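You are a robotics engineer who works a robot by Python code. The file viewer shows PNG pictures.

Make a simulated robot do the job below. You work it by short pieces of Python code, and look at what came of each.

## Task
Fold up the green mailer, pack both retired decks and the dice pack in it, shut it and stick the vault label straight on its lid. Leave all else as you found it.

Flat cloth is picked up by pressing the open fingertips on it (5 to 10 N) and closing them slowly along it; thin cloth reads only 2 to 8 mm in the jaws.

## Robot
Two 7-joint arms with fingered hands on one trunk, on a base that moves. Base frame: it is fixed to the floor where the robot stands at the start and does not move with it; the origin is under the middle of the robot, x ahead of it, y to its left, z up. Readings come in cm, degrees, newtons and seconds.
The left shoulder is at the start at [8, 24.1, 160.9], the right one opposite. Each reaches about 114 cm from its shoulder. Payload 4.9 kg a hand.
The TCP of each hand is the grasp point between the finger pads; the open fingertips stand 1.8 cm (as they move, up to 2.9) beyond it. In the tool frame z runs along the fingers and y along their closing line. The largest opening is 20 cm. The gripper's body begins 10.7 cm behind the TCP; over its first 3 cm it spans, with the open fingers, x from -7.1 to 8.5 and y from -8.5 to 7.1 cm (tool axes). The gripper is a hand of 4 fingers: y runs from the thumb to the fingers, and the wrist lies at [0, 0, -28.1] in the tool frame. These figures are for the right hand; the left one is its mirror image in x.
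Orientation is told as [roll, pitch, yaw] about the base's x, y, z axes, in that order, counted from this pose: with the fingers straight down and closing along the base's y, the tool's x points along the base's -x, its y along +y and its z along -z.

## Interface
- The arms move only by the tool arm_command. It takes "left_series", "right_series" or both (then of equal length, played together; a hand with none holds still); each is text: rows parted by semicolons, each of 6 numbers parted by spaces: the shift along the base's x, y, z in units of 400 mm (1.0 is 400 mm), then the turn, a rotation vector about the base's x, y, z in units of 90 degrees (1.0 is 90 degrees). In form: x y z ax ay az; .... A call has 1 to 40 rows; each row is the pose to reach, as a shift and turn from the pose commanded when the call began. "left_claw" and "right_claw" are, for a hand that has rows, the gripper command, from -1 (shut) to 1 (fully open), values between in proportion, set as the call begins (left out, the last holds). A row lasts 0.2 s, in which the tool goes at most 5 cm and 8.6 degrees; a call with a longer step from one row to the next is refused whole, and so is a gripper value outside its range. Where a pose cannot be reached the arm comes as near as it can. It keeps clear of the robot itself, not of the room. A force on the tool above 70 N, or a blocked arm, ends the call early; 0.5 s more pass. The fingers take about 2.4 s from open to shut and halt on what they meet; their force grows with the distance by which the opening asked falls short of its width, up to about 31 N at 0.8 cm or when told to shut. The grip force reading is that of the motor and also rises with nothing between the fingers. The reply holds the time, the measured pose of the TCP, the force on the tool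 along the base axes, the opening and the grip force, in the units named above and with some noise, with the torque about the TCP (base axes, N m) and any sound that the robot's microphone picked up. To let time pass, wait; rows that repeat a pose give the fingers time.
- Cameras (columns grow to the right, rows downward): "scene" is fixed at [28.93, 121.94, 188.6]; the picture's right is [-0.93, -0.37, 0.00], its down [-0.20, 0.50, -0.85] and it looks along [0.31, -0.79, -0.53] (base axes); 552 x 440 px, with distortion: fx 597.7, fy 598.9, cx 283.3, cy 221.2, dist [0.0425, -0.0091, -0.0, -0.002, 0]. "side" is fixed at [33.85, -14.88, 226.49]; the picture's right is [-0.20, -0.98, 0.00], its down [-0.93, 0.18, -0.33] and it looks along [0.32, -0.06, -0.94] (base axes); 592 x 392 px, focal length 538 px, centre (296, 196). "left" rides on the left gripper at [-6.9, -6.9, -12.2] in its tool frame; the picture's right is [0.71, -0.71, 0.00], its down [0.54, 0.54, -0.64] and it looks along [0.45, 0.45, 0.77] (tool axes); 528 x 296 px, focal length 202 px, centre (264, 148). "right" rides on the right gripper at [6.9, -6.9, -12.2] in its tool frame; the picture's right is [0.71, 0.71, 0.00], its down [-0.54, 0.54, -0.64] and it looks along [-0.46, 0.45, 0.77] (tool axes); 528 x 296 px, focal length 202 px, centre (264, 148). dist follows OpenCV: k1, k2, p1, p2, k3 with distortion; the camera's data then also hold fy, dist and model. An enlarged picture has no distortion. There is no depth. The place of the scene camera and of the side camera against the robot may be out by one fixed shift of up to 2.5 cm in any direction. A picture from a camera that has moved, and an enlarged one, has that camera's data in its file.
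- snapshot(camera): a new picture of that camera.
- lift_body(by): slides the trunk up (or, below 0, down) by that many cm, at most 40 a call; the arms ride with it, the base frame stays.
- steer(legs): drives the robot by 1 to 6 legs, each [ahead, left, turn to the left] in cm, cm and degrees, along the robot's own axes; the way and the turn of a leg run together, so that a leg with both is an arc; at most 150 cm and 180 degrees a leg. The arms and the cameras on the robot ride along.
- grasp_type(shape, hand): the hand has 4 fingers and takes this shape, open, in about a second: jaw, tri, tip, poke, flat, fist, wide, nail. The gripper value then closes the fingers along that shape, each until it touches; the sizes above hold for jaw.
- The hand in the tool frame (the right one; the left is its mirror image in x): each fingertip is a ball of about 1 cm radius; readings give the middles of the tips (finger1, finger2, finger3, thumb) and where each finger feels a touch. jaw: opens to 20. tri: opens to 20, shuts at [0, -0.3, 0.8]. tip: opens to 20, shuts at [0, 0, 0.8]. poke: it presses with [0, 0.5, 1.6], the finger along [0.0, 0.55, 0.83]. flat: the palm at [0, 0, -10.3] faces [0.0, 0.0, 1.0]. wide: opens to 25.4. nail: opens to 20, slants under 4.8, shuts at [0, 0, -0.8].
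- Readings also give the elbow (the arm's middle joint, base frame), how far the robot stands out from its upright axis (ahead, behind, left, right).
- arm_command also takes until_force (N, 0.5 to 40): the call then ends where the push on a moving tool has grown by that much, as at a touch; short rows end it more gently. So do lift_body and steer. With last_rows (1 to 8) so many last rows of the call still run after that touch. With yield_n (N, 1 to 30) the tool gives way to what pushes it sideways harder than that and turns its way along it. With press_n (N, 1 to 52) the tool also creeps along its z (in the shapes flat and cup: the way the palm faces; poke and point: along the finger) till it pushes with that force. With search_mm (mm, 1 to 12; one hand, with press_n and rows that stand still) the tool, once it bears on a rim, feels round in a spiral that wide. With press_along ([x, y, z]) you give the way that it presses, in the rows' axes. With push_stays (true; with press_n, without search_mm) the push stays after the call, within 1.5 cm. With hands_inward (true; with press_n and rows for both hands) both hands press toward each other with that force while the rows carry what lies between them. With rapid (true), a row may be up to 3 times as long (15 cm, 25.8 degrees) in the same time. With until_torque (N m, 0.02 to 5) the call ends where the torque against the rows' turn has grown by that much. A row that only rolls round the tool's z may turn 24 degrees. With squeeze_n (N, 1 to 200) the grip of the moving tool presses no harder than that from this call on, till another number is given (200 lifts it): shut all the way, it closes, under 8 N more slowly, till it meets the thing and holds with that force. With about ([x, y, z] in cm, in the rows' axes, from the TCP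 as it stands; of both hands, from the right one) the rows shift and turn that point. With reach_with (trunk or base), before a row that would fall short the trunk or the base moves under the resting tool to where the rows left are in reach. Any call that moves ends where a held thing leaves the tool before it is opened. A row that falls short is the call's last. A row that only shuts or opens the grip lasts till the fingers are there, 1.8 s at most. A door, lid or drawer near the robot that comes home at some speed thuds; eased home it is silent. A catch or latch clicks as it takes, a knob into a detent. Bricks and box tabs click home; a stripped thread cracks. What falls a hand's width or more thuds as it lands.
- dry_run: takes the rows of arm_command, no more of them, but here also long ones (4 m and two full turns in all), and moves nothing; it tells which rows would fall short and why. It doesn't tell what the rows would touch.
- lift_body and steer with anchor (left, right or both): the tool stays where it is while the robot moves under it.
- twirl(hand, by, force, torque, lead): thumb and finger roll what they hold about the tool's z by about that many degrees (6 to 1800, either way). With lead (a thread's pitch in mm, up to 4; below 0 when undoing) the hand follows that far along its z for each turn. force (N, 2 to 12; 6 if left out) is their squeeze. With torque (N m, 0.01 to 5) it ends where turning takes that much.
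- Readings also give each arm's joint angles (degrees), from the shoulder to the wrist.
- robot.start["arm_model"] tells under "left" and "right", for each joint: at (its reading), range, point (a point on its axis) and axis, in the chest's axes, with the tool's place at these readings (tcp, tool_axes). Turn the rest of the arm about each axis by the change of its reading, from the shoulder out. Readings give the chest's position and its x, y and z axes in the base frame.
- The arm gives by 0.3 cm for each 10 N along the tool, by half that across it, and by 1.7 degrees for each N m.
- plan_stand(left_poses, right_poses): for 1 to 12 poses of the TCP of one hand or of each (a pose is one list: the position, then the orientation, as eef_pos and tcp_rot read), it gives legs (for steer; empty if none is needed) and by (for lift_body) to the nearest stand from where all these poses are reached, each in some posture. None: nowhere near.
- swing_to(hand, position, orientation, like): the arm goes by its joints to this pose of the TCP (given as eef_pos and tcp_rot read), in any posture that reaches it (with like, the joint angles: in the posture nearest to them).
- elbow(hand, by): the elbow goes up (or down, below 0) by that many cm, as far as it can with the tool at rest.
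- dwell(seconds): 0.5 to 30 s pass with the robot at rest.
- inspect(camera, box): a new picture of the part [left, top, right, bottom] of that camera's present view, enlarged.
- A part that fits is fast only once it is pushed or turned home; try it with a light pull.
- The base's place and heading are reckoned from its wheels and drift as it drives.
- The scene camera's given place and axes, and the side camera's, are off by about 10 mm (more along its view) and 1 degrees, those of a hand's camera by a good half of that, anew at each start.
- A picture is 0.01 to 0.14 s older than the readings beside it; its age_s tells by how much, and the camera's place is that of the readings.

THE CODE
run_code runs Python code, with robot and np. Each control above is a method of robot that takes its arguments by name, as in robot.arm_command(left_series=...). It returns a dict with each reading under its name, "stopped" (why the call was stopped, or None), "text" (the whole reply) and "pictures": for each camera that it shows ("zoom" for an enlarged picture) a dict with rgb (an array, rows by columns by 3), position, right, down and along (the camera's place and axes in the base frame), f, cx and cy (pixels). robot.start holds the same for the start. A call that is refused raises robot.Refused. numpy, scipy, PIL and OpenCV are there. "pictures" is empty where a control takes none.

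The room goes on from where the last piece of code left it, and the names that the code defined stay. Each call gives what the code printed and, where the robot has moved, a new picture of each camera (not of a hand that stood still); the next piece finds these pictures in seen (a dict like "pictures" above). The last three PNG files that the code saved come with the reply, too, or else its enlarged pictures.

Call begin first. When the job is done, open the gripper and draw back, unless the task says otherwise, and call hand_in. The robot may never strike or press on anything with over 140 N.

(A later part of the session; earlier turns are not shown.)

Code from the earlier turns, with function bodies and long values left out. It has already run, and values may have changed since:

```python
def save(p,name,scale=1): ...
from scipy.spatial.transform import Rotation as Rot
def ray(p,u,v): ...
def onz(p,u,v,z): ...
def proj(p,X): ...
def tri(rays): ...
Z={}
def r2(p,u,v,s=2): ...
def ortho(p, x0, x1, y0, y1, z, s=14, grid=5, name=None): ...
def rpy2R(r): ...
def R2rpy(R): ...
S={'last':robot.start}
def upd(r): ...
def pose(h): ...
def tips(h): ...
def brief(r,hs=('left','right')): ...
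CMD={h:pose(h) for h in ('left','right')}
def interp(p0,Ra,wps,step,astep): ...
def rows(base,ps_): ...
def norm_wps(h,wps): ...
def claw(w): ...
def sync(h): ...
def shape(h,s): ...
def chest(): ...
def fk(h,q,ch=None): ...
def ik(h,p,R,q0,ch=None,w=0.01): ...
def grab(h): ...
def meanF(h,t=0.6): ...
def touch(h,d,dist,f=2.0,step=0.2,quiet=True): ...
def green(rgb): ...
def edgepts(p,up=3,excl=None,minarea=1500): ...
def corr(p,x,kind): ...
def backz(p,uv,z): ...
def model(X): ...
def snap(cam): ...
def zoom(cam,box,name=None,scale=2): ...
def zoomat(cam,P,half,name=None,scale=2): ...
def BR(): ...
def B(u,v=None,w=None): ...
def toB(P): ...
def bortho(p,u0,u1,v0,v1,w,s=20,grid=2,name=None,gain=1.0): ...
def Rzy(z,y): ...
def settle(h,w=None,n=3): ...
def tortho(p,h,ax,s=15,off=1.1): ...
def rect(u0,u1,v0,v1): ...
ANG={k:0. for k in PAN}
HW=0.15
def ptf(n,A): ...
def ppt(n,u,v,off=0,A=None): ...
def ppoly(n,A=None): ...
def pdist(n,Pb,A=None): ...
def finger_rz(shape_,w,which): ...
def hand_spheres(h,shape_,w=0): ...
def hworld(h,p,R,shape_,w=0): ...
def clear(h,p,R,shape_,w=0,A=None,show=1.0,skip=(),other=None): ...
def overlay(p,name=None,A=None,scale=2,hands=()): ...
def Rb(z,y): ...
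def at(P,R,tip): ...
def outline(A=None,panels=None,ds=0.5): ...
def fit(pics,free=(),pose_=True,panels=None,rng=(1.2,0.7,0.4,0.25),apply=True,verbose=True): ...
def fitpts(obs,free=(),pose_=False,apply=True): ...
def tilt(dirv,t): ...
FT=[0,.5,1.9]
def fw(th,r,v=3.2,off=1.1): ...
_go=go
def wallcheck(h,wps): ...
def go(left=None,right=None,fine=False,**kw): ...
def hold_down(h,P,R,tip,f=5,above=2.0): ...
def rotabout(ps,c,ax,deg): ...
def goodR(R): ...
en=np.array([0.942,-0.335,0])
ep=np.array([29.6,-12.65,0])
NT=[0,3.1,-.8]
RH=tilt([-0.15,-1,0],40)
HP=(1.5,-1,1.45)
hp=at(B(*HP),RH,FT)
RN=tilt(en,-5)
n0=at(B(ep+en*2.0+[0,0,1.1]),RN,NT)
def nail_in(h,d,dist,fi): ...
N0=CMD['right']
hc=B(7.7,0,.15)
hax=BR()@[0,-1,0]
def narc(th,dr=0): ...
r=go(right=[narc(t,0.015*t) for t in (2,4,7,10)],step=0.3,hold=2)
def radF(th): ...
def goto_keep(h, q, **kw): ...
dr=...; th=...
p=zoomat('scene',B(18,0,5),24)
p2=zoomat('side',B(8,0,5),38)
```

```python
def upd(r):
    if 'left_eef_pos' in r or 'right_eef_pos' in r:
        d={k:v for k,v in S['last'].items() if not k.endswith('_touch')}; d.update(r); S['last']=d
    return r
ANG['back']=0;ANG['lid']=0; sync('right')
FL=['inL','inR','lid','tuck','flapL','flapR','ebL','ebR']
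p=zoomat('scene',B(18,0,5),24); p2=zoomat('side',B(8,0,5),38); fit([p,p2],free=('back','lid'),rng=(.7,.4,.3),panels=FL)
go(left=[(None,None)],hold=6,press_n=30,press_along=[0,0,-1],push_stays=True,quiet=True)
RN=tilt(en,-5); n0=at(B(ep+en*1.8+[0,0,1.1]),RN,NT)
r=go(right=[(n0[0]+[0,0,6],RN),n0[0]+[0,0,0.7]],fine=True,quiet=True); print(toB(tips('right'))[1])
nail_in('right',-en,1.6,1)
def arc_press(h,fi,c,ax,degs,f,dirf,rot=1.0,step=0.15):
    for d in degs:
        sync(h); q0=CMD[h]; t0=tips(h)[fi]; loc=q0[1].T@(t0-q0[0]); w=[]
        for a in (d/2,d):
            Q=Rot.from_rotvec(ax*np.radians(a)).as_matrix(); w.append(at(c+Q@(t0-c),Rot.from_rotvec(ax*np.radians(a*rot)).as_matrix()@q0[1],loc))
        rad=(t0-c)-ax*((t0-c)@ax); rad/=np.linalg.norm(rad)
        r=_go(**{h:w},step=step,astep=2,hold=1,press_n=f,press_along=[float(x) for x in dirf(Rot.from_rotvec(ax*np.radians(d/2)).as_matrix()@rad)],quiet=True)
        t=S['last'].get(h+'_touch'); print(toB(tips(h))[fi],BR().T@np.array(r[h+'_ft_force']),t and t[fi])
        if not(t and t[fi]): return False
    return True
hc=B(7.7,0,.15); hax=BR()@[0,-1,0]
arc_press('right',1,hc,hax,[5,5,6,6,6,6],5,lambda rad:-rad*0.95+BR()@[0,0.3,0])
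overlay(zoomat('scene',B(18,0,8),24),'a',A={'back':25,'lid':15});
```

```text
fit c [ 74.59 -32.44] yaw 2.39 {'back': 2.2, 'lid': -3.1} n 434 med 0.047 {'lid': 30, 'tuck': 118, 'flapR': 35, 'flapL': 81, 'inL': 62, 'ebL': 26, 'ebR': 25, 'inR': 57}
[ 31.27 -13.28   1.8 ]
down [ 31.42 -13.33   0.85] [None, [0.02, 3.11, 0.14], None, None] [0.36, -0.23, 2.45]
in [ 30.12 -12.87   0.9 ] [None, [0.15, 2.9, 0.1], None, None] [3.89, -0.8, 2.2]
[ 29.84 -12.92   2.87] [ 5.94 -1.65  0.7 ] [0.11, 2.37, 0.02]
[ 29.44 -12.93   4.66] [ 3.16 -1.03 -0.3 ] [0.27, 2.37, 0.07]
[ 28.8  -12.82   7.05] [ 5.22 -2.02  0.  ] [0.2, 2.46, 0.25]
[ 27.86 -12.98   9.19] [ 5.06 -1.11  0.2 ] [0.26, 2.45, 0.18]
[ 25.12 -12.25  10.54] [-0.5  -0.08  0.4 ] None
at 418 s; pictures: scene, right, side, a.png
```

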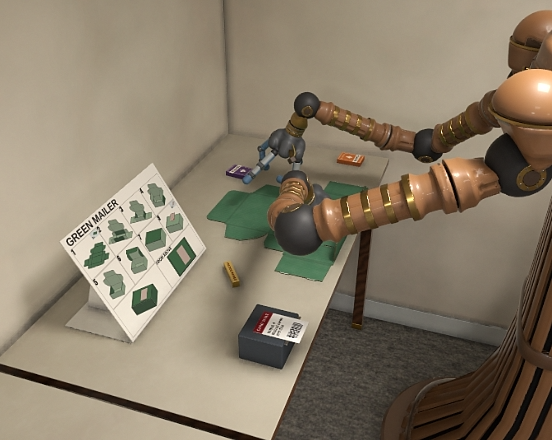

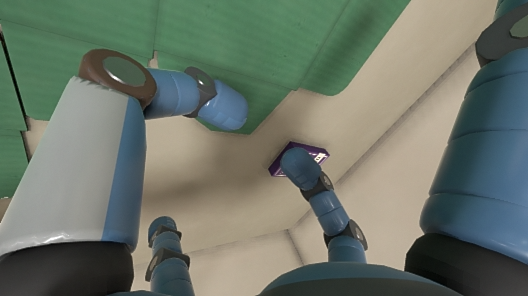

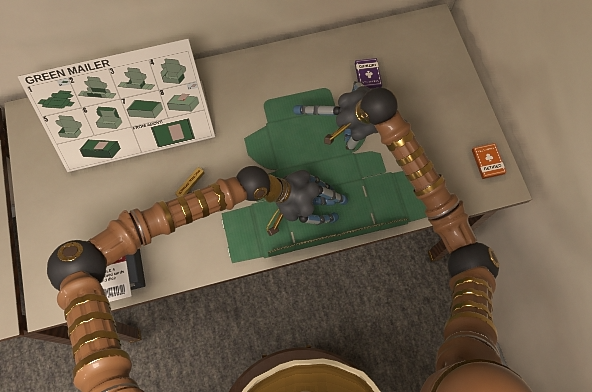

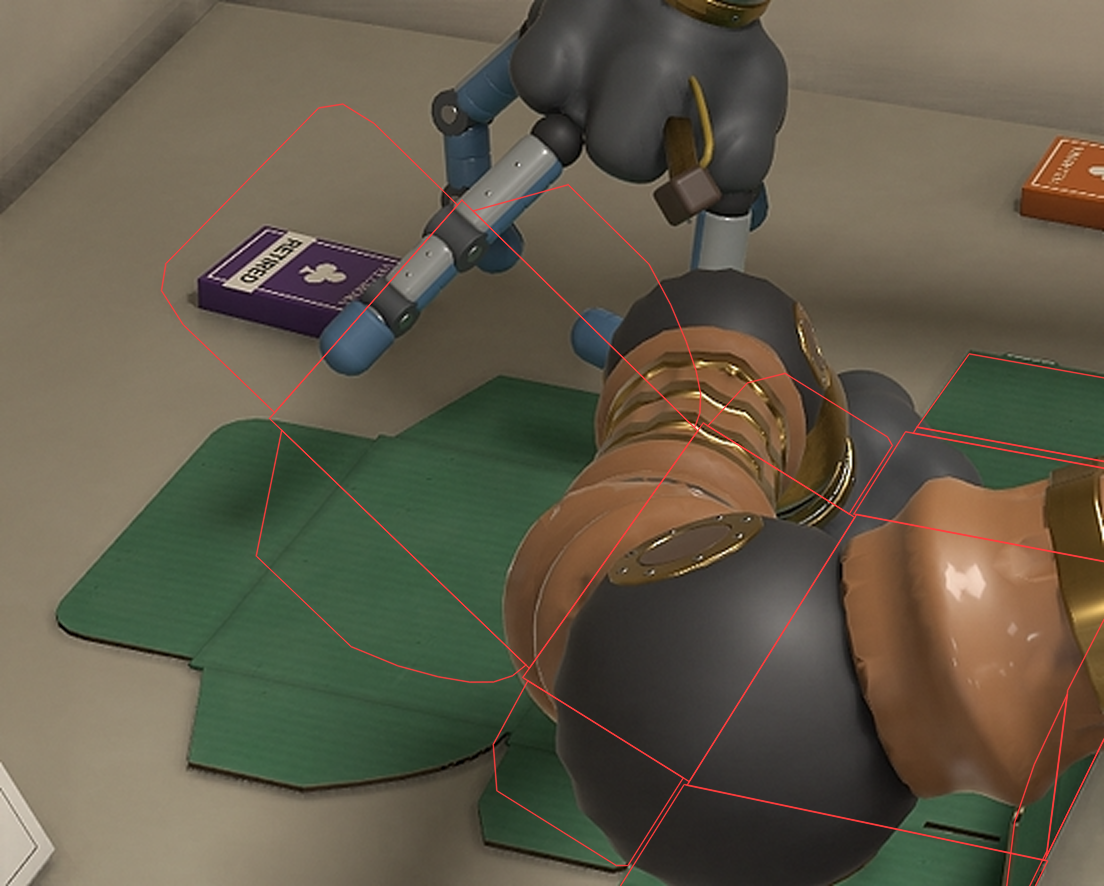

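```python
sync('right')
fit([zoomat('scene',B(18,0,5),24),zoomat('side',B(8,0,5),38)],free=('back','lid'),rng=(1,.7,.4,.3),panels=FL)
RN=tilt(en,-5); n0=at(B(ep+en*1.8+[0,0,1.1]),RN,NT)
r=go(right=[(n0[0]+[0,0,6],RN),n0[0]+[0,0,0.7]],fine=True,quiet=True); print(toB(tips('right'))[1])
nail_in('right',-en,1.6,1)
hc=B(7.7,0,.15); hax=BR()@[0,-1,0]
arc_press('right',1,hc,hax,[5,5,6,6,6],4.5,lambda rad:-rad*0.95+BR()@[0,0.3,0],rot=-0.15)
overlay(zoomat('scene',B(18,0,8),24),'a',A={'back':18,'lid':15});zoom('right',[220,110,380,230],'b');
```

```text
fit c [ 74.57 -32.45] yaw 2.37 {'back': 2.2, 'lid': -3.1} n 420 med 0.044 {'lid': 24, 'tuck': 120, 'flapR': 34, 'flapL': 82, 'inL': 62, 'ebL': 26, 'ebR': 25, 'inR': 47}
[ 31.14 -13.17   1.75]
down [ 31.12 -13.28   0.9 ] [None, [0.01, 3.16, 0.19], None, None] [0.25, 0.22, 1.72]
in [ 30.01 -12.91   0.97] [None, [0.05, 2.9, 0.28], None, None] [3.69, -1.79, 2.79]
[ 29.91 -12.98   3.08] [ 4.63 -1.69  0.5 ] [0.56, 2.33, 0.08]
[ 29.65 -12.97   4.83] [ 3.83 -1.86 -0.3 ] [0.46, 2.49, 0.22]
[ 28.58 -12.81   7.09] [0.32 0.49 0.3 ] None
at 440 s; pictures: scene, right, side, a.png, b.png
```

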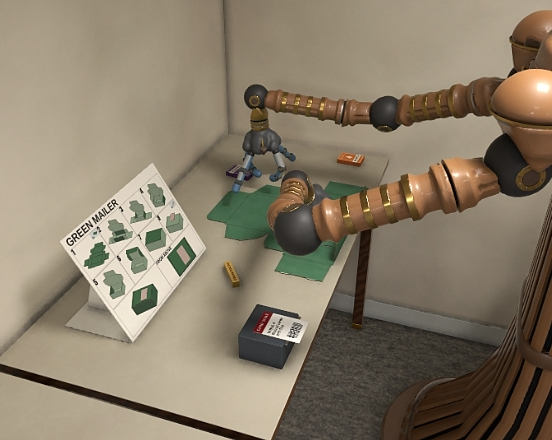

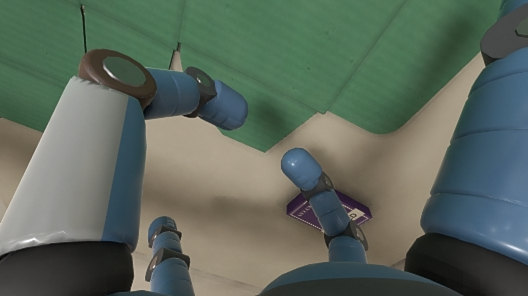

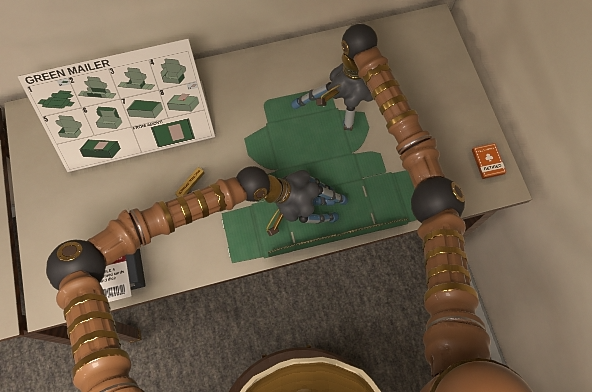

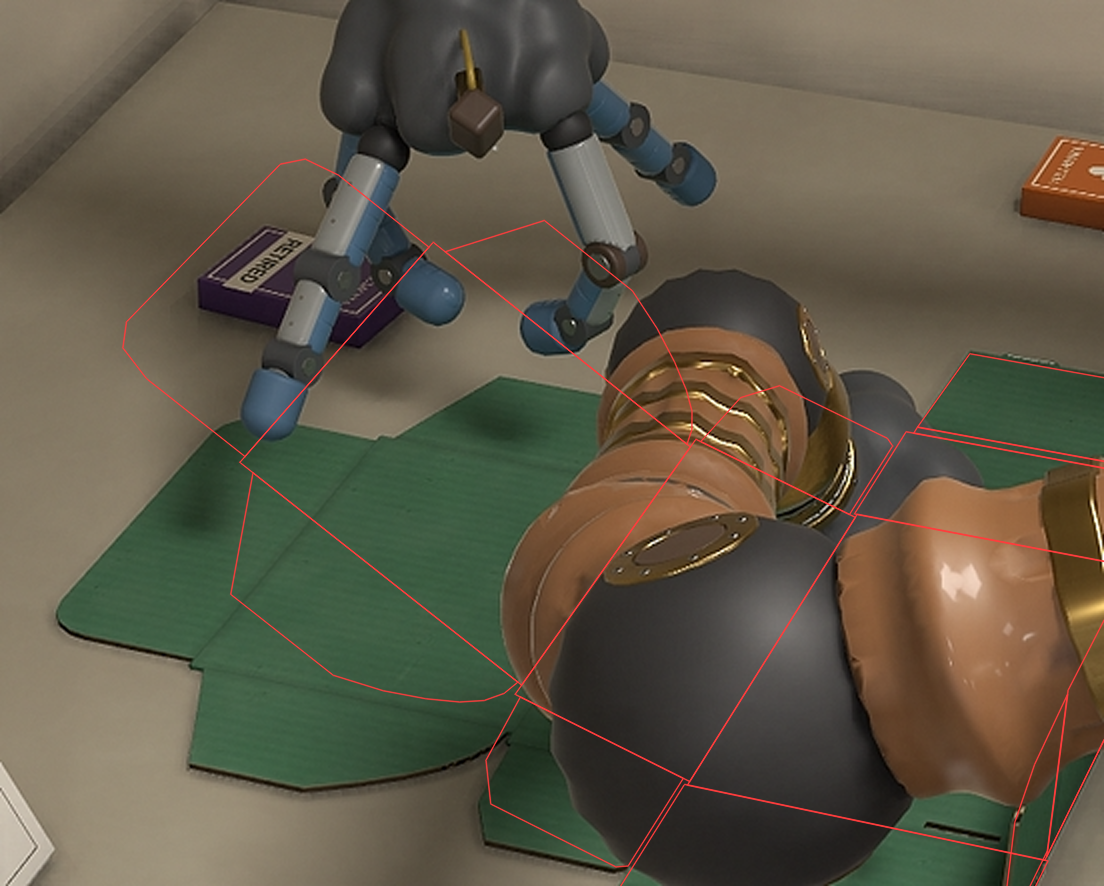

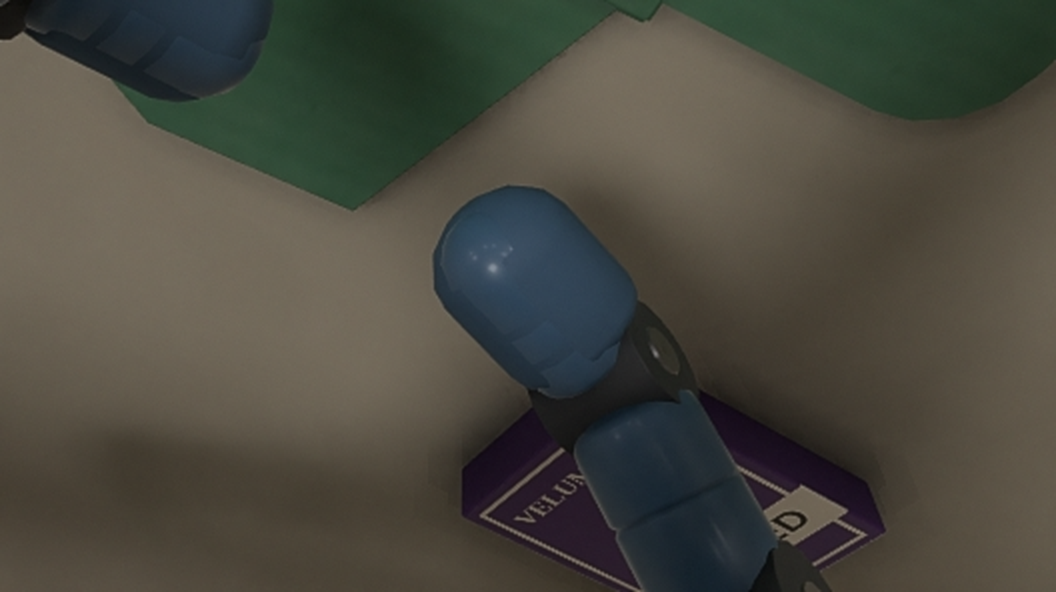

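```python
sync('right')
RN=tilt(en,-3.5); n0=at(B(ep+en*1.7+[0,0,1.1]),RN,NT)
r=go(right=[(n0[0]+[0,0,4],RN),n0[0]+[0,0,0.6]],fine=True,quiet=True); print(toB(tips('right'))[1])
nail_in('right',-en,1.6,1)
hc=B(7.7,0,.15); hax=BR()@[0,-1,0]
ok=arc_press('right',1,hc,hax,[8,10,10,10,8],8,lambda rad:-rad*0.95+BR()@[0,0.3,0],rot=1.3,step=0.5)
overlay(zoomat('scene',B(18,0,8),24),'a',A={'back':25,'lid':35});
```

```text
[ 31.02 -13.12   1.85]
down [ 31.06 -13.14   0.94] [None, [0.01, 3.09, 0.1], None, [-0.17, -2.34, 0.12]] [0.17, 0.02, 2.3]
in [ 30.14 -12.76   1.1 ] [None, [0.03, 2.77, 0.05], None, None] [5.37, -0.99, 2.61]
[ 29.43 -12.78   4.17] [10.68 -3.04  1.8 ] [0.24, 2.62, 0.17]
[ 28.45 -12.93   8.02] [ 6.51 -2.37  1.8 ] [-0.12, 2.22, -0.02]
[ 26.03 -12.58  11.25] [-0.4  -0.08  0.2 ] None
at 455 s; pictures: scene, right, side, a.png
```

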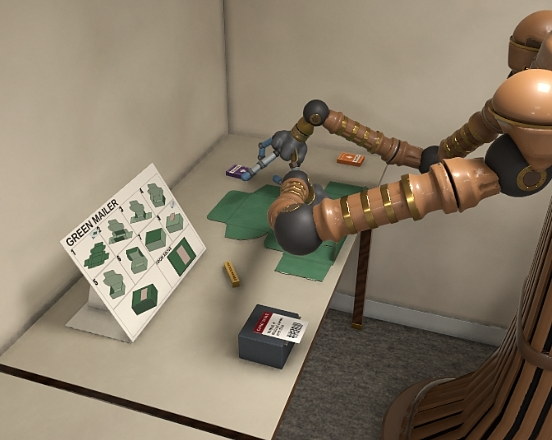

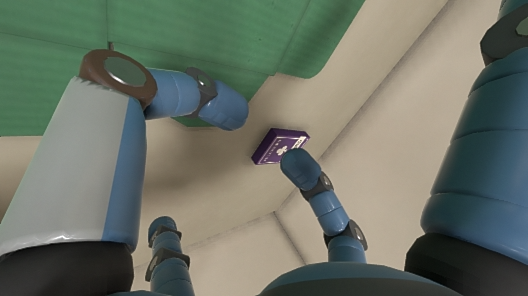

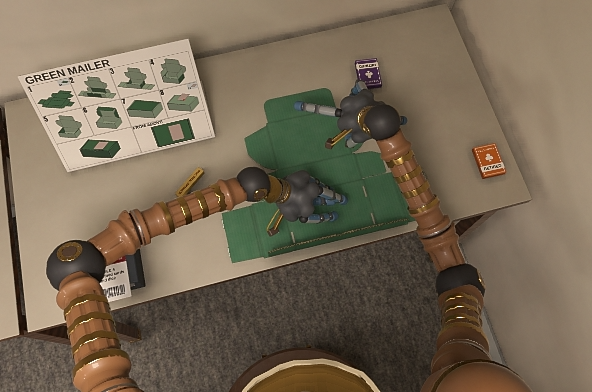

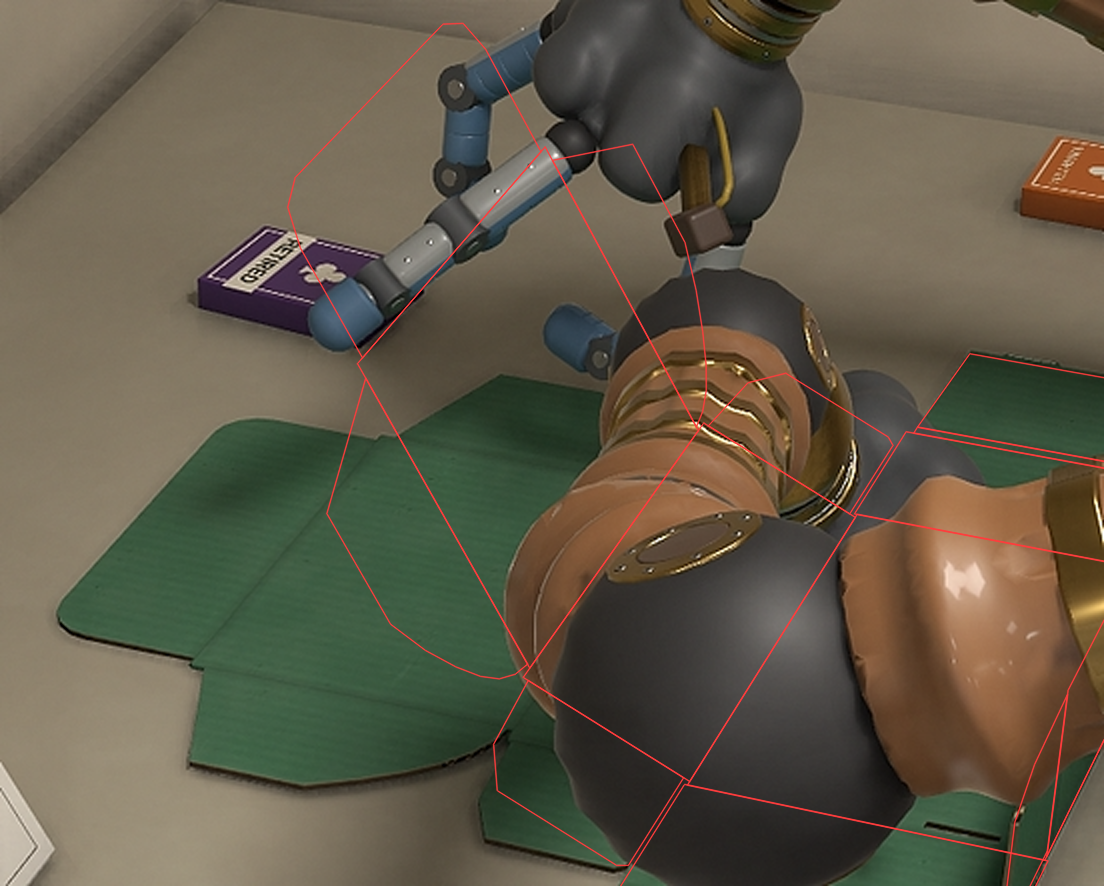

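```python
sync('right'); go(right=[CMD['right'][0]+[-5,-12,6]],quiet=True)
ST=[14.5,0,-1.25]
def sidefinger(h,az,slant,roll,sgn):
    """tool rotation so that the splayed finger on tool side sgn*x points along azimuth az (box frame), sloping down by slant"""
    ft=np.array([sgn*np.sin(np.radians(41.5)),0,np.cos(np.radians(41.5))]); nt=np.array([-sgn*np.cos(np.radians(41.5)),0,np.sin(np.radians(41.5))])  # finger, and its pad side
    a,s=np.radians(az),np.radians(slant); f=np.array([np.cos(a)*np.cos(s),np.sin(a)*np.cos(s),-np.sin(s)])
    up=np.array([0,0,1.])-f*f[2]; up/=np.linalg.norm(up); n=Rot.from_rotvec(f*np.radians(roll)).as_matrix()@(-up)
    return BR()@np.c_[f,n,np.cross(f,n)]@np.c_[ft,nt,np.cross(ft,nt)].T
for sgn in (1,-1):
  for slant in (15,20,25,30,35):
    row=[]
    for roll in range(-180,180,20):
        R=sidefinger('right',90,slant,roll,sgn); P,r,lab=hworld('right',*at([0,0,0],R,[sgn*14.5,0,-1.25]),'tip',1.0)
        m=np.array([not l.startswith('f%d'%(0 if sgn>0 else 2)) for l in lab]); row.append((P[m,2]-r[m]).min())
    print(sgn,slant,np.round(row,1))
print(list(range(-180,180,20)))
```

```text
1 15 [ -4.   -3.6  -4.7  -5.4  -5.4  -4.8  -6.8 -12.2 -15.9 -17.2 -15.9 -12.2  -6.8  -4.7  -2.   -1.1  -2.4  -3.6]
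1 20 [ -1.3  -1.8  -3.3  -3.9  -4.1  -3.5  -5.6 -10.2 -13.8 -15.  -13.8 -10.2  -5.6  -3.5  -0.7   0.4   0.2  -0.9]
1 25 [  1.3  -0.4  -1.8  -2.5  -2.7  -2.3  -4.6  -8.1 -11.5 -12.7 -11.5  -8.1  -4.6  -2.3   0.4   1.8   2.6   1.7]
1 30 [  2.8   0.9  -0.4  -1.2  -1.4  -1.1  -3.6  -6.1  -9.2 -10.4  -9.2  -6.1  -3.6  -1.1   1.5   3.3   3.8   4.2]
1 35 [ 4.1  2.3  1.   0.1 -0.1  0.1 -2.6 -5.  -6.8 -7.9 -6.8 -5.  -2.6  0.1  2.6  4.6  5.1  5.6]
-1 15 [ -4.   -3.6  -2.4  -1.1  -2.   -4.7  -6.8 -12.2 -15.9 -17.2 -15.9 -12.2  -6.8  -4.7  -2.   -1.1  -2.4  -3.6]
-1 20 [ -1.3  -0.9   0.2   0.4  -0.7  -3.5  -5.6 -10.2 -13.8 -15.  -13.8 -10.2  -5.6  -3.5  -0.7   0.4   0.2  -0.9]
-1 25 [  1.3   1.7   2.6   1.8   0.4  -2.3  -4.6  -8.1 -11.5 -12.7 -11.5  -8.1  -4.6  -2.3   0.4   1.8   2.6   1.7]
-1 30 [  3.9   4.2   3.8   3.3   1.5  -1.1  -3.6  -6.1  -9.2 -10.4  -9.2  -6.1  -3.6  -1.1   1.5   3.3   3.8   4.2]
-1 35 [ 5.7  5.6  5.1  4.6  2.6  0.1 -2.6 -5.  -6.8 -7.9 -6.8 -5.  -2.6  0.1  2.6  4.6  5.1  5.6]
[-180, -160, -140, -120, -100, -80, -60, -40, -20, 0, 20, 40, 60, 80, 100, 120, 140, 160]
at 458 s; pictures: scene, right, side
```

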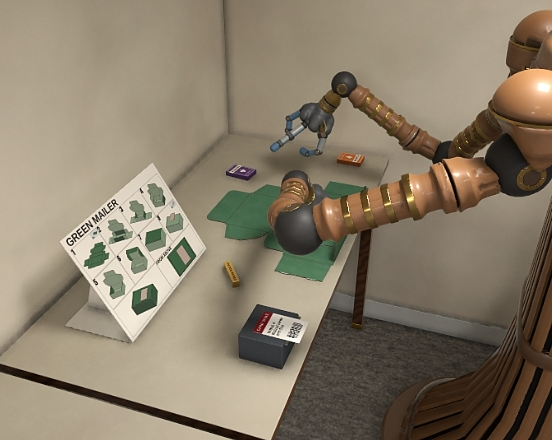

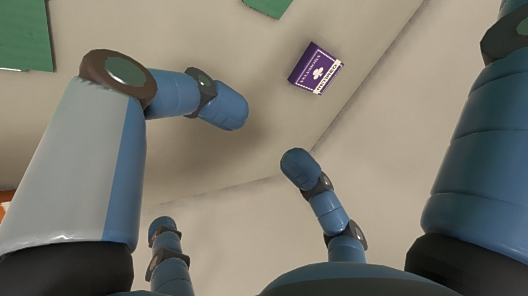

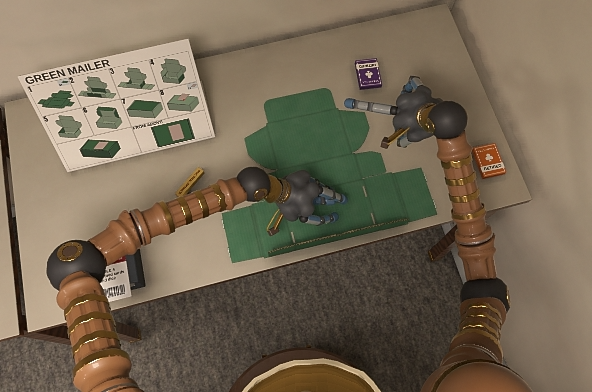

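```python
def bw(th,r=15,v=-12.5,slant0=None,roll=-130,sgn=-1,off=1.25,flex=0):
    s,c=np.sin(np.radians(th)),np.cos(np.radians(th)); n=np.array([-s,0,c])
    k=np.tan(np.radians(np.interp(th,[12,35],[-20,8]))); f=np.array([0,1,0])+k*n+np.array([0,0,-np.interp(th,[30,70],[0,0.25])]); f/=np.linalg.norm(f)
    R=sidefinger('right',np.degrees(np.arctan2(f[1],f[0])),-np.degrees(np.arcsin(f[2])),roll,sgn)
    return at(B(np.array([7.7+r*c,v,HW+r*s])-n*off),R,[sgn*14.5,0,-1.25])
for sgn,roll in ((1,130),(-1,-130),(-1,130),(1,-130),(1,110),(-1,110)):
    print(sgn,roll)
    for th in (11,25,45,90,125):
        q=bw(th,roll=roll,sgn=sgn); c=[x for x in clear('right',*q,'tip',1.0,A={'back':th},show=1.5) if not x[2].startswith('f%d'%(0 if sgn>0 else 2))]
        print('  ',th,'wrist',q[0]-28*q[1][:,2],R2rpy(q[1]),c)
```

```text
1 130
   11 wrist [102.17 -73.54  91.55] [-101.72  -42.53 -142.73] []
   25 wrist [102.47 -73.85  86.88] [-116.17  -31.61 -131.75] [(-2.1, 'table', 'wrist')]
   45 wrist [103.62 -72.73  89.26] [-119.31  -28.54 -122.73] [(0.3, 'table', 'wrist')]
   90 wrist [ 94.57 -72.97 101.96] [-107.43  -38.8  -127.04] []
   125 wrist [ 84.99 -73.3  102.18] [-103.22  -41.62 -131.19] []
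-1 -130
   11 wrist [ 91.65 -73.25  91.55] [-101.72   42.53  139.52] []
   25 wrist [ 91.95 -73.96  86.88] [-116.17   31.61  132.95] [(-2.1, 'table', 'wrist')]
   45 wrist [ 93.2  -74.21  89.26] [-119.31   28.54  138.82] [(0.3, 'table', 'wrist')]
   90 wrist [ 84.23 -74.86 101.96] [-107.43   38.8   147.77] []
   125 wrist [ 74.6  -74.93 102.18] [-103.22   41.62  149.06] []
-1 130
   11 wrist [102.17 -73.54  91.55] [101.72  42.53  37.27] []
   25 wrist [102.47 -73.85  86.88] [116.17  31.61  48.25] [(-2.1, 'table', 'wrist')]
   45 wrist [103.62 -72.73  89.26] [119.31  28.54  57.27] [(0.3, 'table', 'wrist')]
   90 wrist [ 94.57 -72.97 101.96] [107.43  38.8   52.96] []
   125 wrist [ 84.99 -73.3  102.18] [103.22  41.62  48.81] []
1 -130
   11 wrist [ 91.65 -73.25  91.55] [101.72 -42.53 -40.48] [(-2.0, 'table', 'cam')]
   25 wrist [ 91.95 -73.96  86.88] [116.17 -31.61 -47.05] [(-2.9, 'table', 'cam')]
   45 wrist [ 93.2  -74.21  89.26] [119.31 -28.54 -41.18] [(0.3, 'table', 'wrist')]
   90 wrist [ 84.23 -74.86 101.96] [107.43 -38.8  -32.23] []
   125 wrist [ 74.6  -74.93 102.18] [103.22 -41.62 -30.94] []
1 110
   11 wrist [103.38 -72.88  93.5 ] [ -87.54  -27.63 -144.2 ] []
   25 wrist [103.66 -73.7   88.94] [-100.67  -17.42 -136.93] [(-0.0, 'table', 'wrist')]
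   45 wrist [104.8  -72.58  91.33] [-103.8   -14.62 -128.62] []
   90 wrist [ 95.66 -72.27 103.96] [ -92.51  -24.07 -130.06] []
   125 wrist [ 86.07 -72.47 104.14] [ -88.82  -26.75 -133.08] []
-1 110
   11 wrist [103.38 -72.88  93.5 ] [87.54 27.63 35.8 ] []
   25 wrist [103.66 -73.7   88.94] [100.67  17.42  43.07] [(-0.0, 'table', 'wrist')]
   45 wrist [104.8  -72.58  91.33] [103.8   14.62  51.38] []
   90 wrist [ 95.66 -72.27 103.96] [92.51 24.07 49.94] []
   125 wrist [ 86.07 -72.47 104.14] [88.82 26.75 46.92] []
at 458 s; pictures: none, as the robot has not moved
```

```python
FW=15; FKT=[0,FW/2+1,0.8]
def fork(th,r=16.5,v=-13.0,t=70,lag=0,off=1.3):
    R=tilt([0,1,0],t)@Rot.from_euler('z',180,degrees=True).as_matrix()
    R=Rot.from_rotvec(BR()@[0,-1,0]*np.radians(th-lag)).as_matrix()@R
    s,c=np.sin(np.radians(th)),np.cos(np.radians(th))
    return at(B(np.array([7.7+r*c,v,HW+r*s])-np.array([-s,0,c])*off),R,FKT)
q0=[60,50,-80,70,50,-60,0]
for th in (12,25,45,65,85):
    q=fork(th,lag=np.interp(th,[12,85],[12,25])); s=ik('right',*q,q0); q0=s[0]
    print(th,'wrist',q[0]-28*q[1][:,2],R2rpy(q[1]),clear('right',*q,'jaw',FW,A={'back':th},show=1.0,other=('left',*hp,'flat')),s)
print(S['last']['right_joint angles'])
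go(left=[CMD['left'][0]+[0,0,14]],quiet=True)
RJ=tilt([1,-1,0],0)
go(left=[(B(-7.8,0,17),RJ)],quiet=True,fine=True); shape('left','jaw'); settle('left',5)
overlay(zoom('left',[130,20,400,240]),'a',hands=('left',)); print(toB(tips('left')))
```

```text
12 wrist [100.2  -68.58 104.12] [ -70.      0.   -177.63] [(-1.2, 'flapR', 'f1.1')] (array([  25.91,   64.49,  -38.93,   11.62,  100.49, -101.01,   67.07]), np.float64(1.5031081377888253), array([ 62.44, -53.6 , 119.68]))
25 wrist [ 95.99 -68.75 107.44] [ -70.     10.68 -177.63] [(-1.2, 'flapR', 'f1.1')] (array([ 35.68,  54.42, -38.23,  39.6 , 100.03, -99.54,  72.75]), np.float64(0.02807397130880042), array([ 56.33, -57.94, 112.67]))
45 wrist [ 88.25 -69.07 110.74] [ -70.     27.12 -177.63] [(-1.2, 'flapR', 'f1.1')] (array([ 45.79,  42.5 , -36.67,  67.57,  98.06, -97.84,  72.36]), np.float64(0.014187733142025111), array([ 48.3 , -59.41, 105.31]))
65 wrist [ 79.66 -69.42 111.45] [ -70.     43.56 -177.63] [(-1.2, 'flapR', 'f1.1')] (array([ 53.15,  32.07, -34.83,  85.37,  97.02, -98.57,  64.83]), np.float64(0.006877800040648338), array([ 41.62, -57.62,  99.94]))
85 wrist [ 71.1  -69.78 109.36] [ -70.     60.   -177.63] [(-1.2, 'flapR', 'f1.1')] (array([  59.52,   21.3 ,  -32.47,   97.18,   96.99, -101.69,   52.15]), np.float64(0.005055567181363209), array([ 35.57, -53.41,  95.62]))
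[55.8, 37.0, -50.9, 104.8, 31.4, -91.4, 26.5]
[[-10.3   -2.51  16.15]
 [ -5.48  -2.42  16.16]
 [ -5.42   2.42  16.15]
 [-10.29   2.46  16.16]]
at 468 s; pictures: scene, left, side, a.png
```

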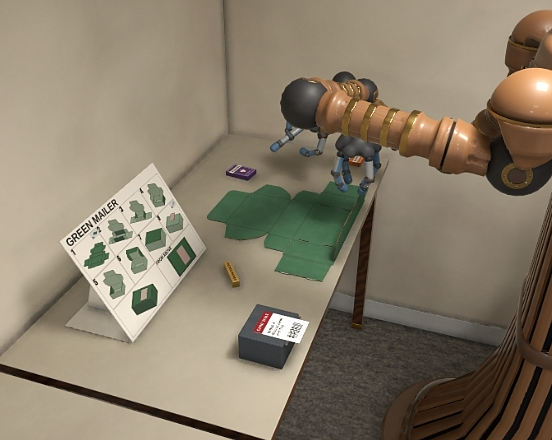

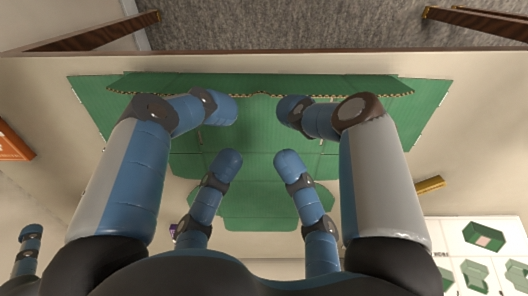

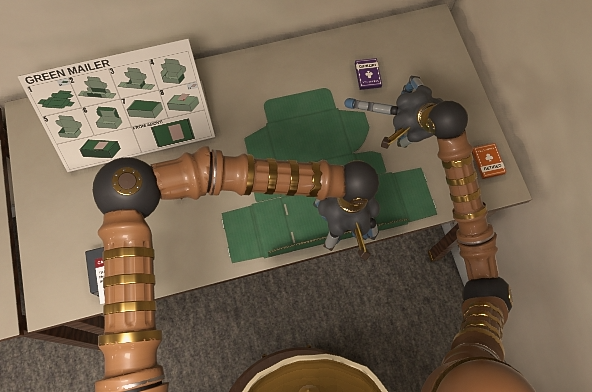

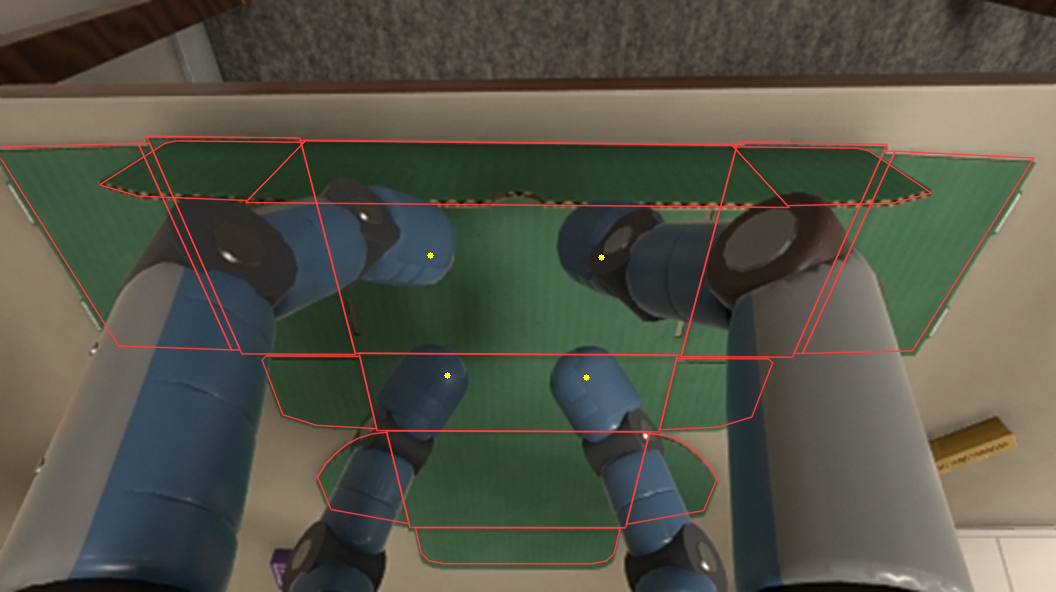

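```python
def fork(th,r=18,v=-13.0,t=70,lag=0,off=1.3,az=70):
    R=tilt([np.cos(np.radians(az)),np.sin(np.radians(az)),0],t)@Rot.from_euler('z',180,degrees=True).as_matrix()
    R=Rot.from_rotvec(BR()@[0,-1,0]*np.radians(th-lag)).as_matrix()@R
    s,c=np.sin(np.radians(th)),np.cos(np.radians(th))
    return at(B(np.array([7.7+r*c,v,HW+r*s])-np.array([-s,0,c])*off),R,FKT)
q0=[60,50,-80,70,50,-60,0]
for th in (8,25,45,65,85):
    q=fork(th,lag=np.interp(th,[8,85],[8,25])); s=ik('right',*q,q0); q0=s[0]
    print(th,'wrist',q[0]-28*q[1][:,2],clear('right',*q,'jaw',FW,A={'back':th},show=1.0,other=('left',*hp,'flat')),s)
q=fork(8,lag=8,v=-23)
go(right=[(q[0]+[-2,0,8],q[1])]); shape('right','jaw'); settle('right',FW)
go(left=[B(-7.9,0,5.8)],step=1.5,fine=True,quiet=True)
r=go(left=[(None,None)],lw=0,squeeze_n=12,hold=4); print(r['left_fingertips'])
G0=CMD['left']; PV=B(38.45,0,0.1); PAX=BR()@[0,1,0]
r=go(left=[rotabout(G0,PV,PAX,a) for a in (3,6,10,14,18,22)],step=0.8,hold=2); print(meanF('left',1))
zoomat('scene',B(12,0,8),32,'a'); zoom('right',[100,40,430,260],'b');
```

```text
8 wrist [ 93.48 -67.4  103.18] [(-1.3, 'flapR', 'f1.1'), (0.2, 'table', 'f1.2')] (array([ 41.9 ,  51.37, -51.91,  46.13, 108.69, -78.5 ,  88.85]), np.float64(0.02089748710109743), array([ 53.24, -59.82, 109.99]))
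25 wrist [ 88.47 -67.6  106.02] [(-1.2, 'flapR', 'f1.1')] (array([ 50.51,  44.46, -51.17,  64.55, 106.37, -76.04,  86.4 ]), np.float64(0.01024985426518613), array([ 47.45, -61.4 , 105.82]))
45 wrist [ 81.55 -67.89 107.57] [(-1.3, 'flapR', 'f1.1')] (array([ 58.85,  35.82, -49.82,  80.67, 105.08, -76.16,  79.36]), np.float64(0.006779867091344007), array([ 41.22, -60.46, 101.23]))
65 wrist [ 74.15 -68.19 106.84] [(-1.3, 'flapR', 'f1.1')] (array([ 66.47,  25.98, -48.16,  92.4 , 105.47, -79.83,  68.6 ]), np.float64(0.005018354745738125), array([ 35.49, -56.85,  96.94]))
85 wrist [ 67.04 -68.49 103.7 ] [(-1.3, 'flapR', 'f1.1')] (array([ 73.4 ,  15.26, -45.67,  99.39, 107.31, -87.73,  54.7 ]), np.float64(0.004953048687947384), array([ 30.85, -50.95,  93.55]))
R [100.14 -52.49 101.37] [-70.4   0.1 162.4] F [0.8, 0.0, 0.7] w 4.1 gf 0.0 el [ 55. -58. 110.]
    right joints allow a turn about the tool's z of: [80.0, -260.0]
L [ 66.77 -32.85  89.86] [   0.2    0.3 -132.6] F [0.3, 0.1, 0.5] w 0.83 gf 12.3 el [ 69.   6. 133.]
    left_mean force: [0.06, 0.11, 0.18] | left_touch: [[-0.66, 0.2, 0.7], [-0.08, 0.5, 0.76], [0.52, -0.2, 0.87], [0.42, -0.9, 0.69]] | right_mean force: [-0.04, -0.07, 0.1] | left joints allow a turn about the tool's z of: [220.0, -140.0]
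[[-1.22, -0.09, 0.69], [0.03, 1.06, 0.82], [1.08, 0.05, 0.84], [0.08, -1.3, 0.66]]
L [ 72.11 -32.69 106.7 ] [ -15.5  -15.3 -130.8] F [0.2, -0.3, -0.7] w 0.82 gf 11.7 el [ 68.   8. 137.]
    left_mean force: [-0.2, -0.2, -0.59] | left_touch: [[-0.72, 0.41, 0.64], [-0.03, 0.58, 0.77], [0.58, -0.12, 0.77], [0.39, -0.81, 0.63]] | right_mean force: [-0.03, -0.22, -0.27] | left joints allow a turn about the tool's z of: [200.0, -160.0]
[-0.11  0.37 -0.42]
at 490 s; pictures: scene, right, left, side, a.png, b.png
```

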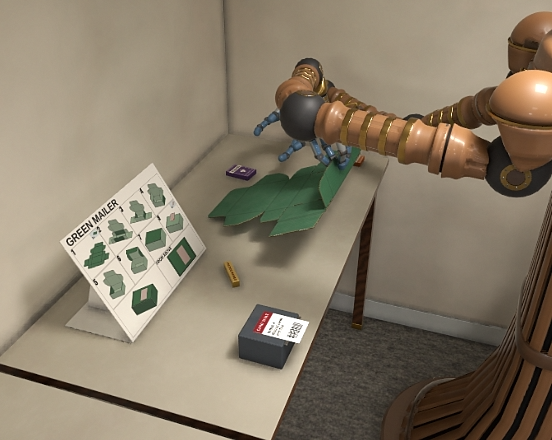

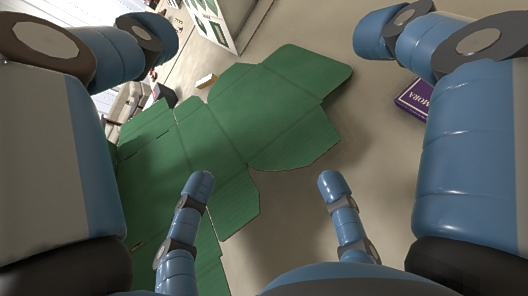

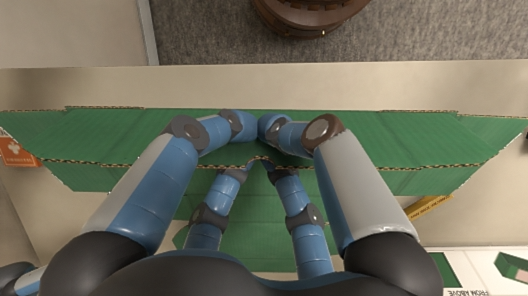

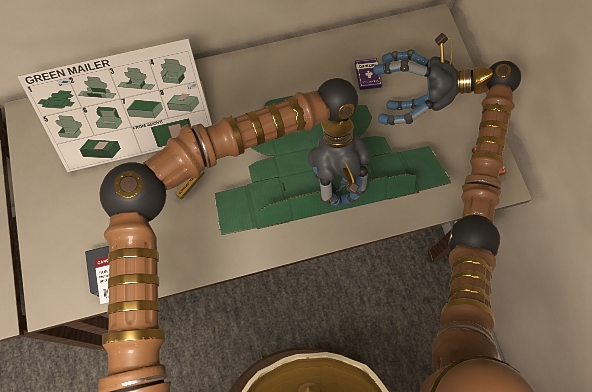

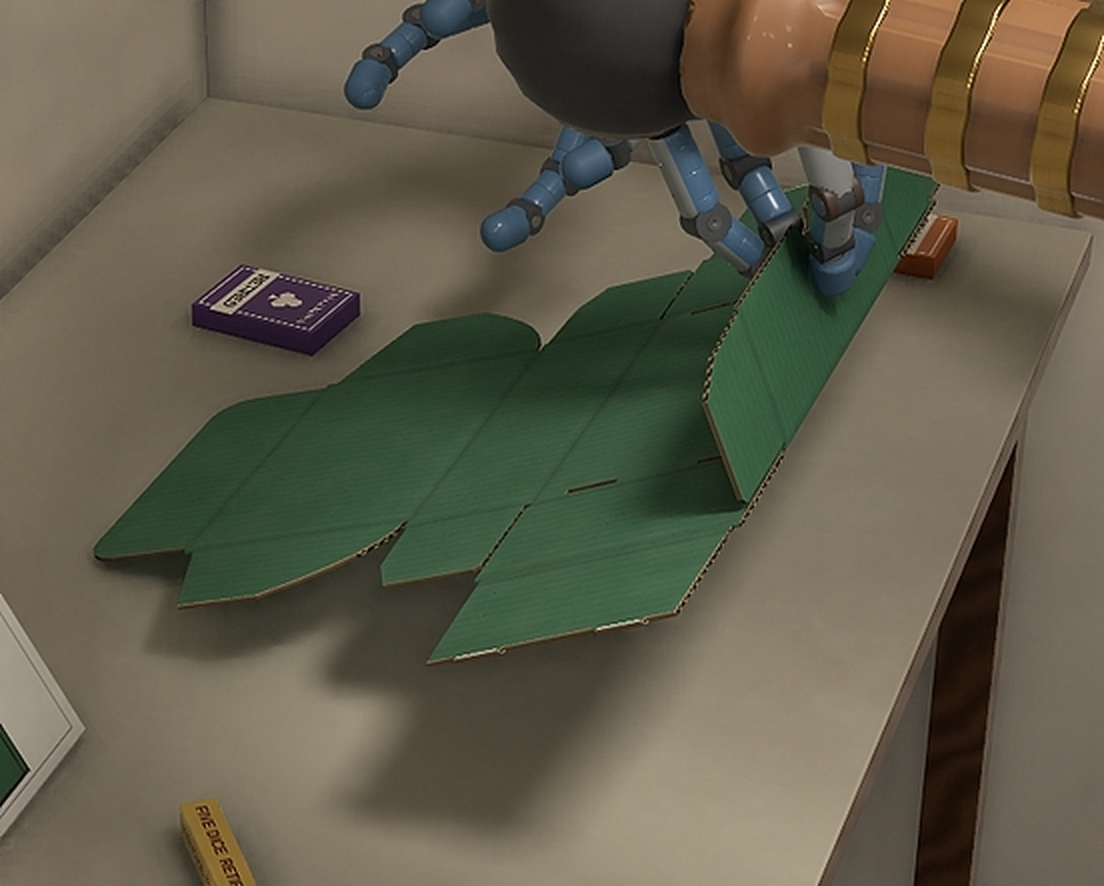

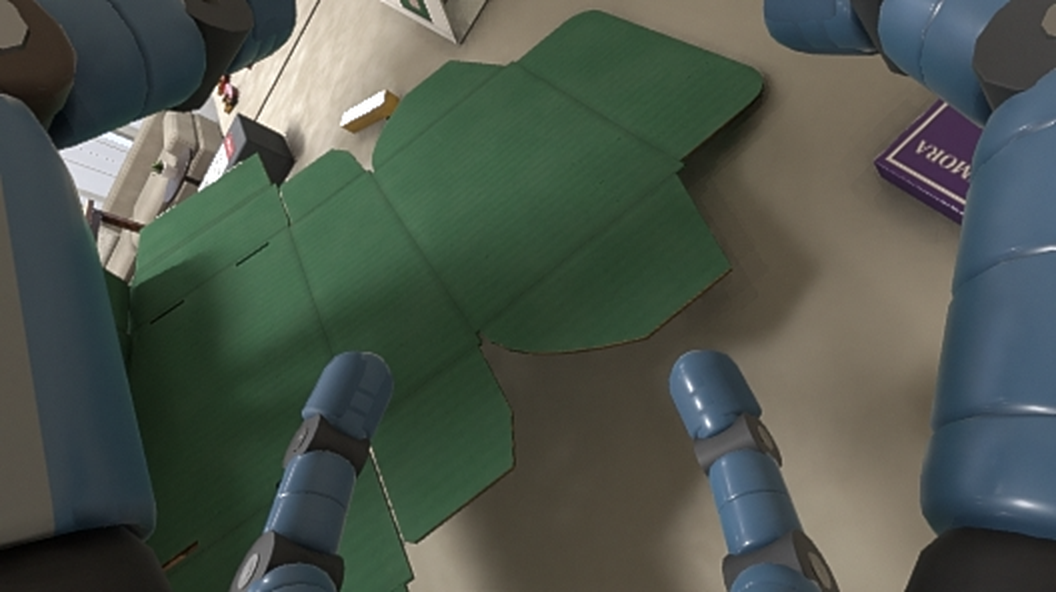

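```python
for a,b in (((413,325),(730,268)),((470,313),(648,336))):
    P,e=tri([r2(Z['a'],*a),r2(Z['b'],*b)]); print(toB(P),e)
def forklow(v,w=2.0,u=26.0):
    R=fork(0)[1]; return at(B(u+(v+13)*np.tan(np.radians(20)),v,w),R,FKT)
for v in (-22,-17,-13.5):
    q=forklow(v); print(v,[c for c in clear('right',*rotabout(q,PV,PAX,-21),'jaw',FW,show=2) if c[1]!='table'],[c for c in clear('right',*q,'jaw',FW,show=2,other=('left',*pose('left'),'jaw',1)) if c[1] in('table',) or c[1].startswith('other')])
```

```text
[ 27.73 -17.83   4.11] [0.09501489988957575, 0.09501489988955907]
[ 23.4  -17.74   5.85] [0.47528489933112783, 0.4752848993311187]
-22 [(-0.4, 'ebR', 'f2.tip')] [(0.8, 'table', 'f1.2')]
-17 [(0.1, 'back', 'f2.tip'), (0.1, 'ebR', 'f2.2'), (0.3, 'flapR', 'f2.tip'), (0.3, 'lid', 'f2.tip')] [(0.8, 'table', 'f1.2')]
-13.5 [(0.6, 'back', 'f2.2'), (0.6, 'lid', 'f2.2'), (1.2, 'ebR', 'f2.1'), (1.3, 'flapR', 'f2.2'), (1.4, 'flapR', 'f1.0')] [(0.8, 'table', 'f1.2')]
at 490 s; pictures: none, as the robot has not moved
```

```python
def forklow(v,w=2.1,u=26.3):
    R=fork(0,lag=12)[1]; return at(B(u+(v+13)*np.tan(np.radians(20)),v,w),R,FKT)
for v in (-21,-17,-13.5):
    q=forklow(v); print(v,[c for c in clear('right',*rotabout(q,PV,PAX,-21),'jaw',FW,show=2) if c[1]!='table'],[c for c in clear('right',*q,'jaw',FW,show=2,other=('left',*pose('left'),'jaw',1)) if c[1] in('table',) or c[1].startswith('other')])
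q=forklow(-21); print(q[0]+np.array([[8.5,0,.8],[-8.5,0,.8]])@q[1].T)
print(robot.dry_run(right_series=rows(CMD['right'],[(q[0]+[0,0,3],q[1]),q,forklow(-13.5)]))['text'])
r=go(right=[(q[0]+[0,0,2.5],q[1])],fine=True,step=1.5); print(toB(tips('right')))
r=go(right=[q],fine=True,step=0.7,quiet=True); print(toB(tips('right'))[1])
r=go(right=[forklow(-13.5)],step=0.5,until_force=4); print(toB(tips('right'))[1])
zoom('right',[100,40,430,260],'b');
```

```text
-21 [(1.7, 'ebR', 'f2.tip')] [(0.9, 'table', 'f1.tip')]
-17 [(1.9, 'flapR', 'f1.2')] [(0.9, 'table', 'f1.tip')]
-13.5 [(0.8, 'flapR', 'f1.1')] [(0.9, 'table', 'f1.tip')]
[[109.25 -52.21  92.02]
 [ 93.4  -47.04  95.34]]
every row is in reach
right fingertips at the last pose, as now bent (base frame): [[111.6, -44.6, 92.1], [101.2, -44.8, 86.2], [95.9, -39.4, 95.4], [106.2, -39.2, 101.4]]
R [101.22 -50.27  96.48] [-66.  -11.3 162. ] F [0.0, 0.2, -0.4] w 15.05 gf 0.0 el [ 57. -58. 113.]
    left_touch: [[-0.67, 0.41, 0.73], [-0.04, 0.63, 0.78], [0.58, -0.09, 0.71], [0.45, -0.8, 0.66]] | right joints allow a turn about the tool's z of: [80.0, -260.0]
[[ 33.9  -21.09  10.51]
 [ 23.44 -20.86   4.74]
 [ 18.38 -15.33  13.92]
 [ 28.7  -15.52  19.81]]
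[ 23.42 -20.97   2.25]
R [103.61 -42.62  94.01] [-65.8 -11.7 161.8] F [1.1, -0.2, 0.3] w 15.05 gf 0.2 el [ 58. -54. 112.]
    left_touch: [[-0.65, 0.38, 0.67], [-0.12, 0.69, 0.79], [0.64, -0.15, 0.68], [0.29, -0.79, 0.7]] | right joints allow a turn about the tool's z of: [70.0, -260.0]
[ 26.08 -13.31   2.29]
at 499 s; pictures: scene, right, side, b.png
```

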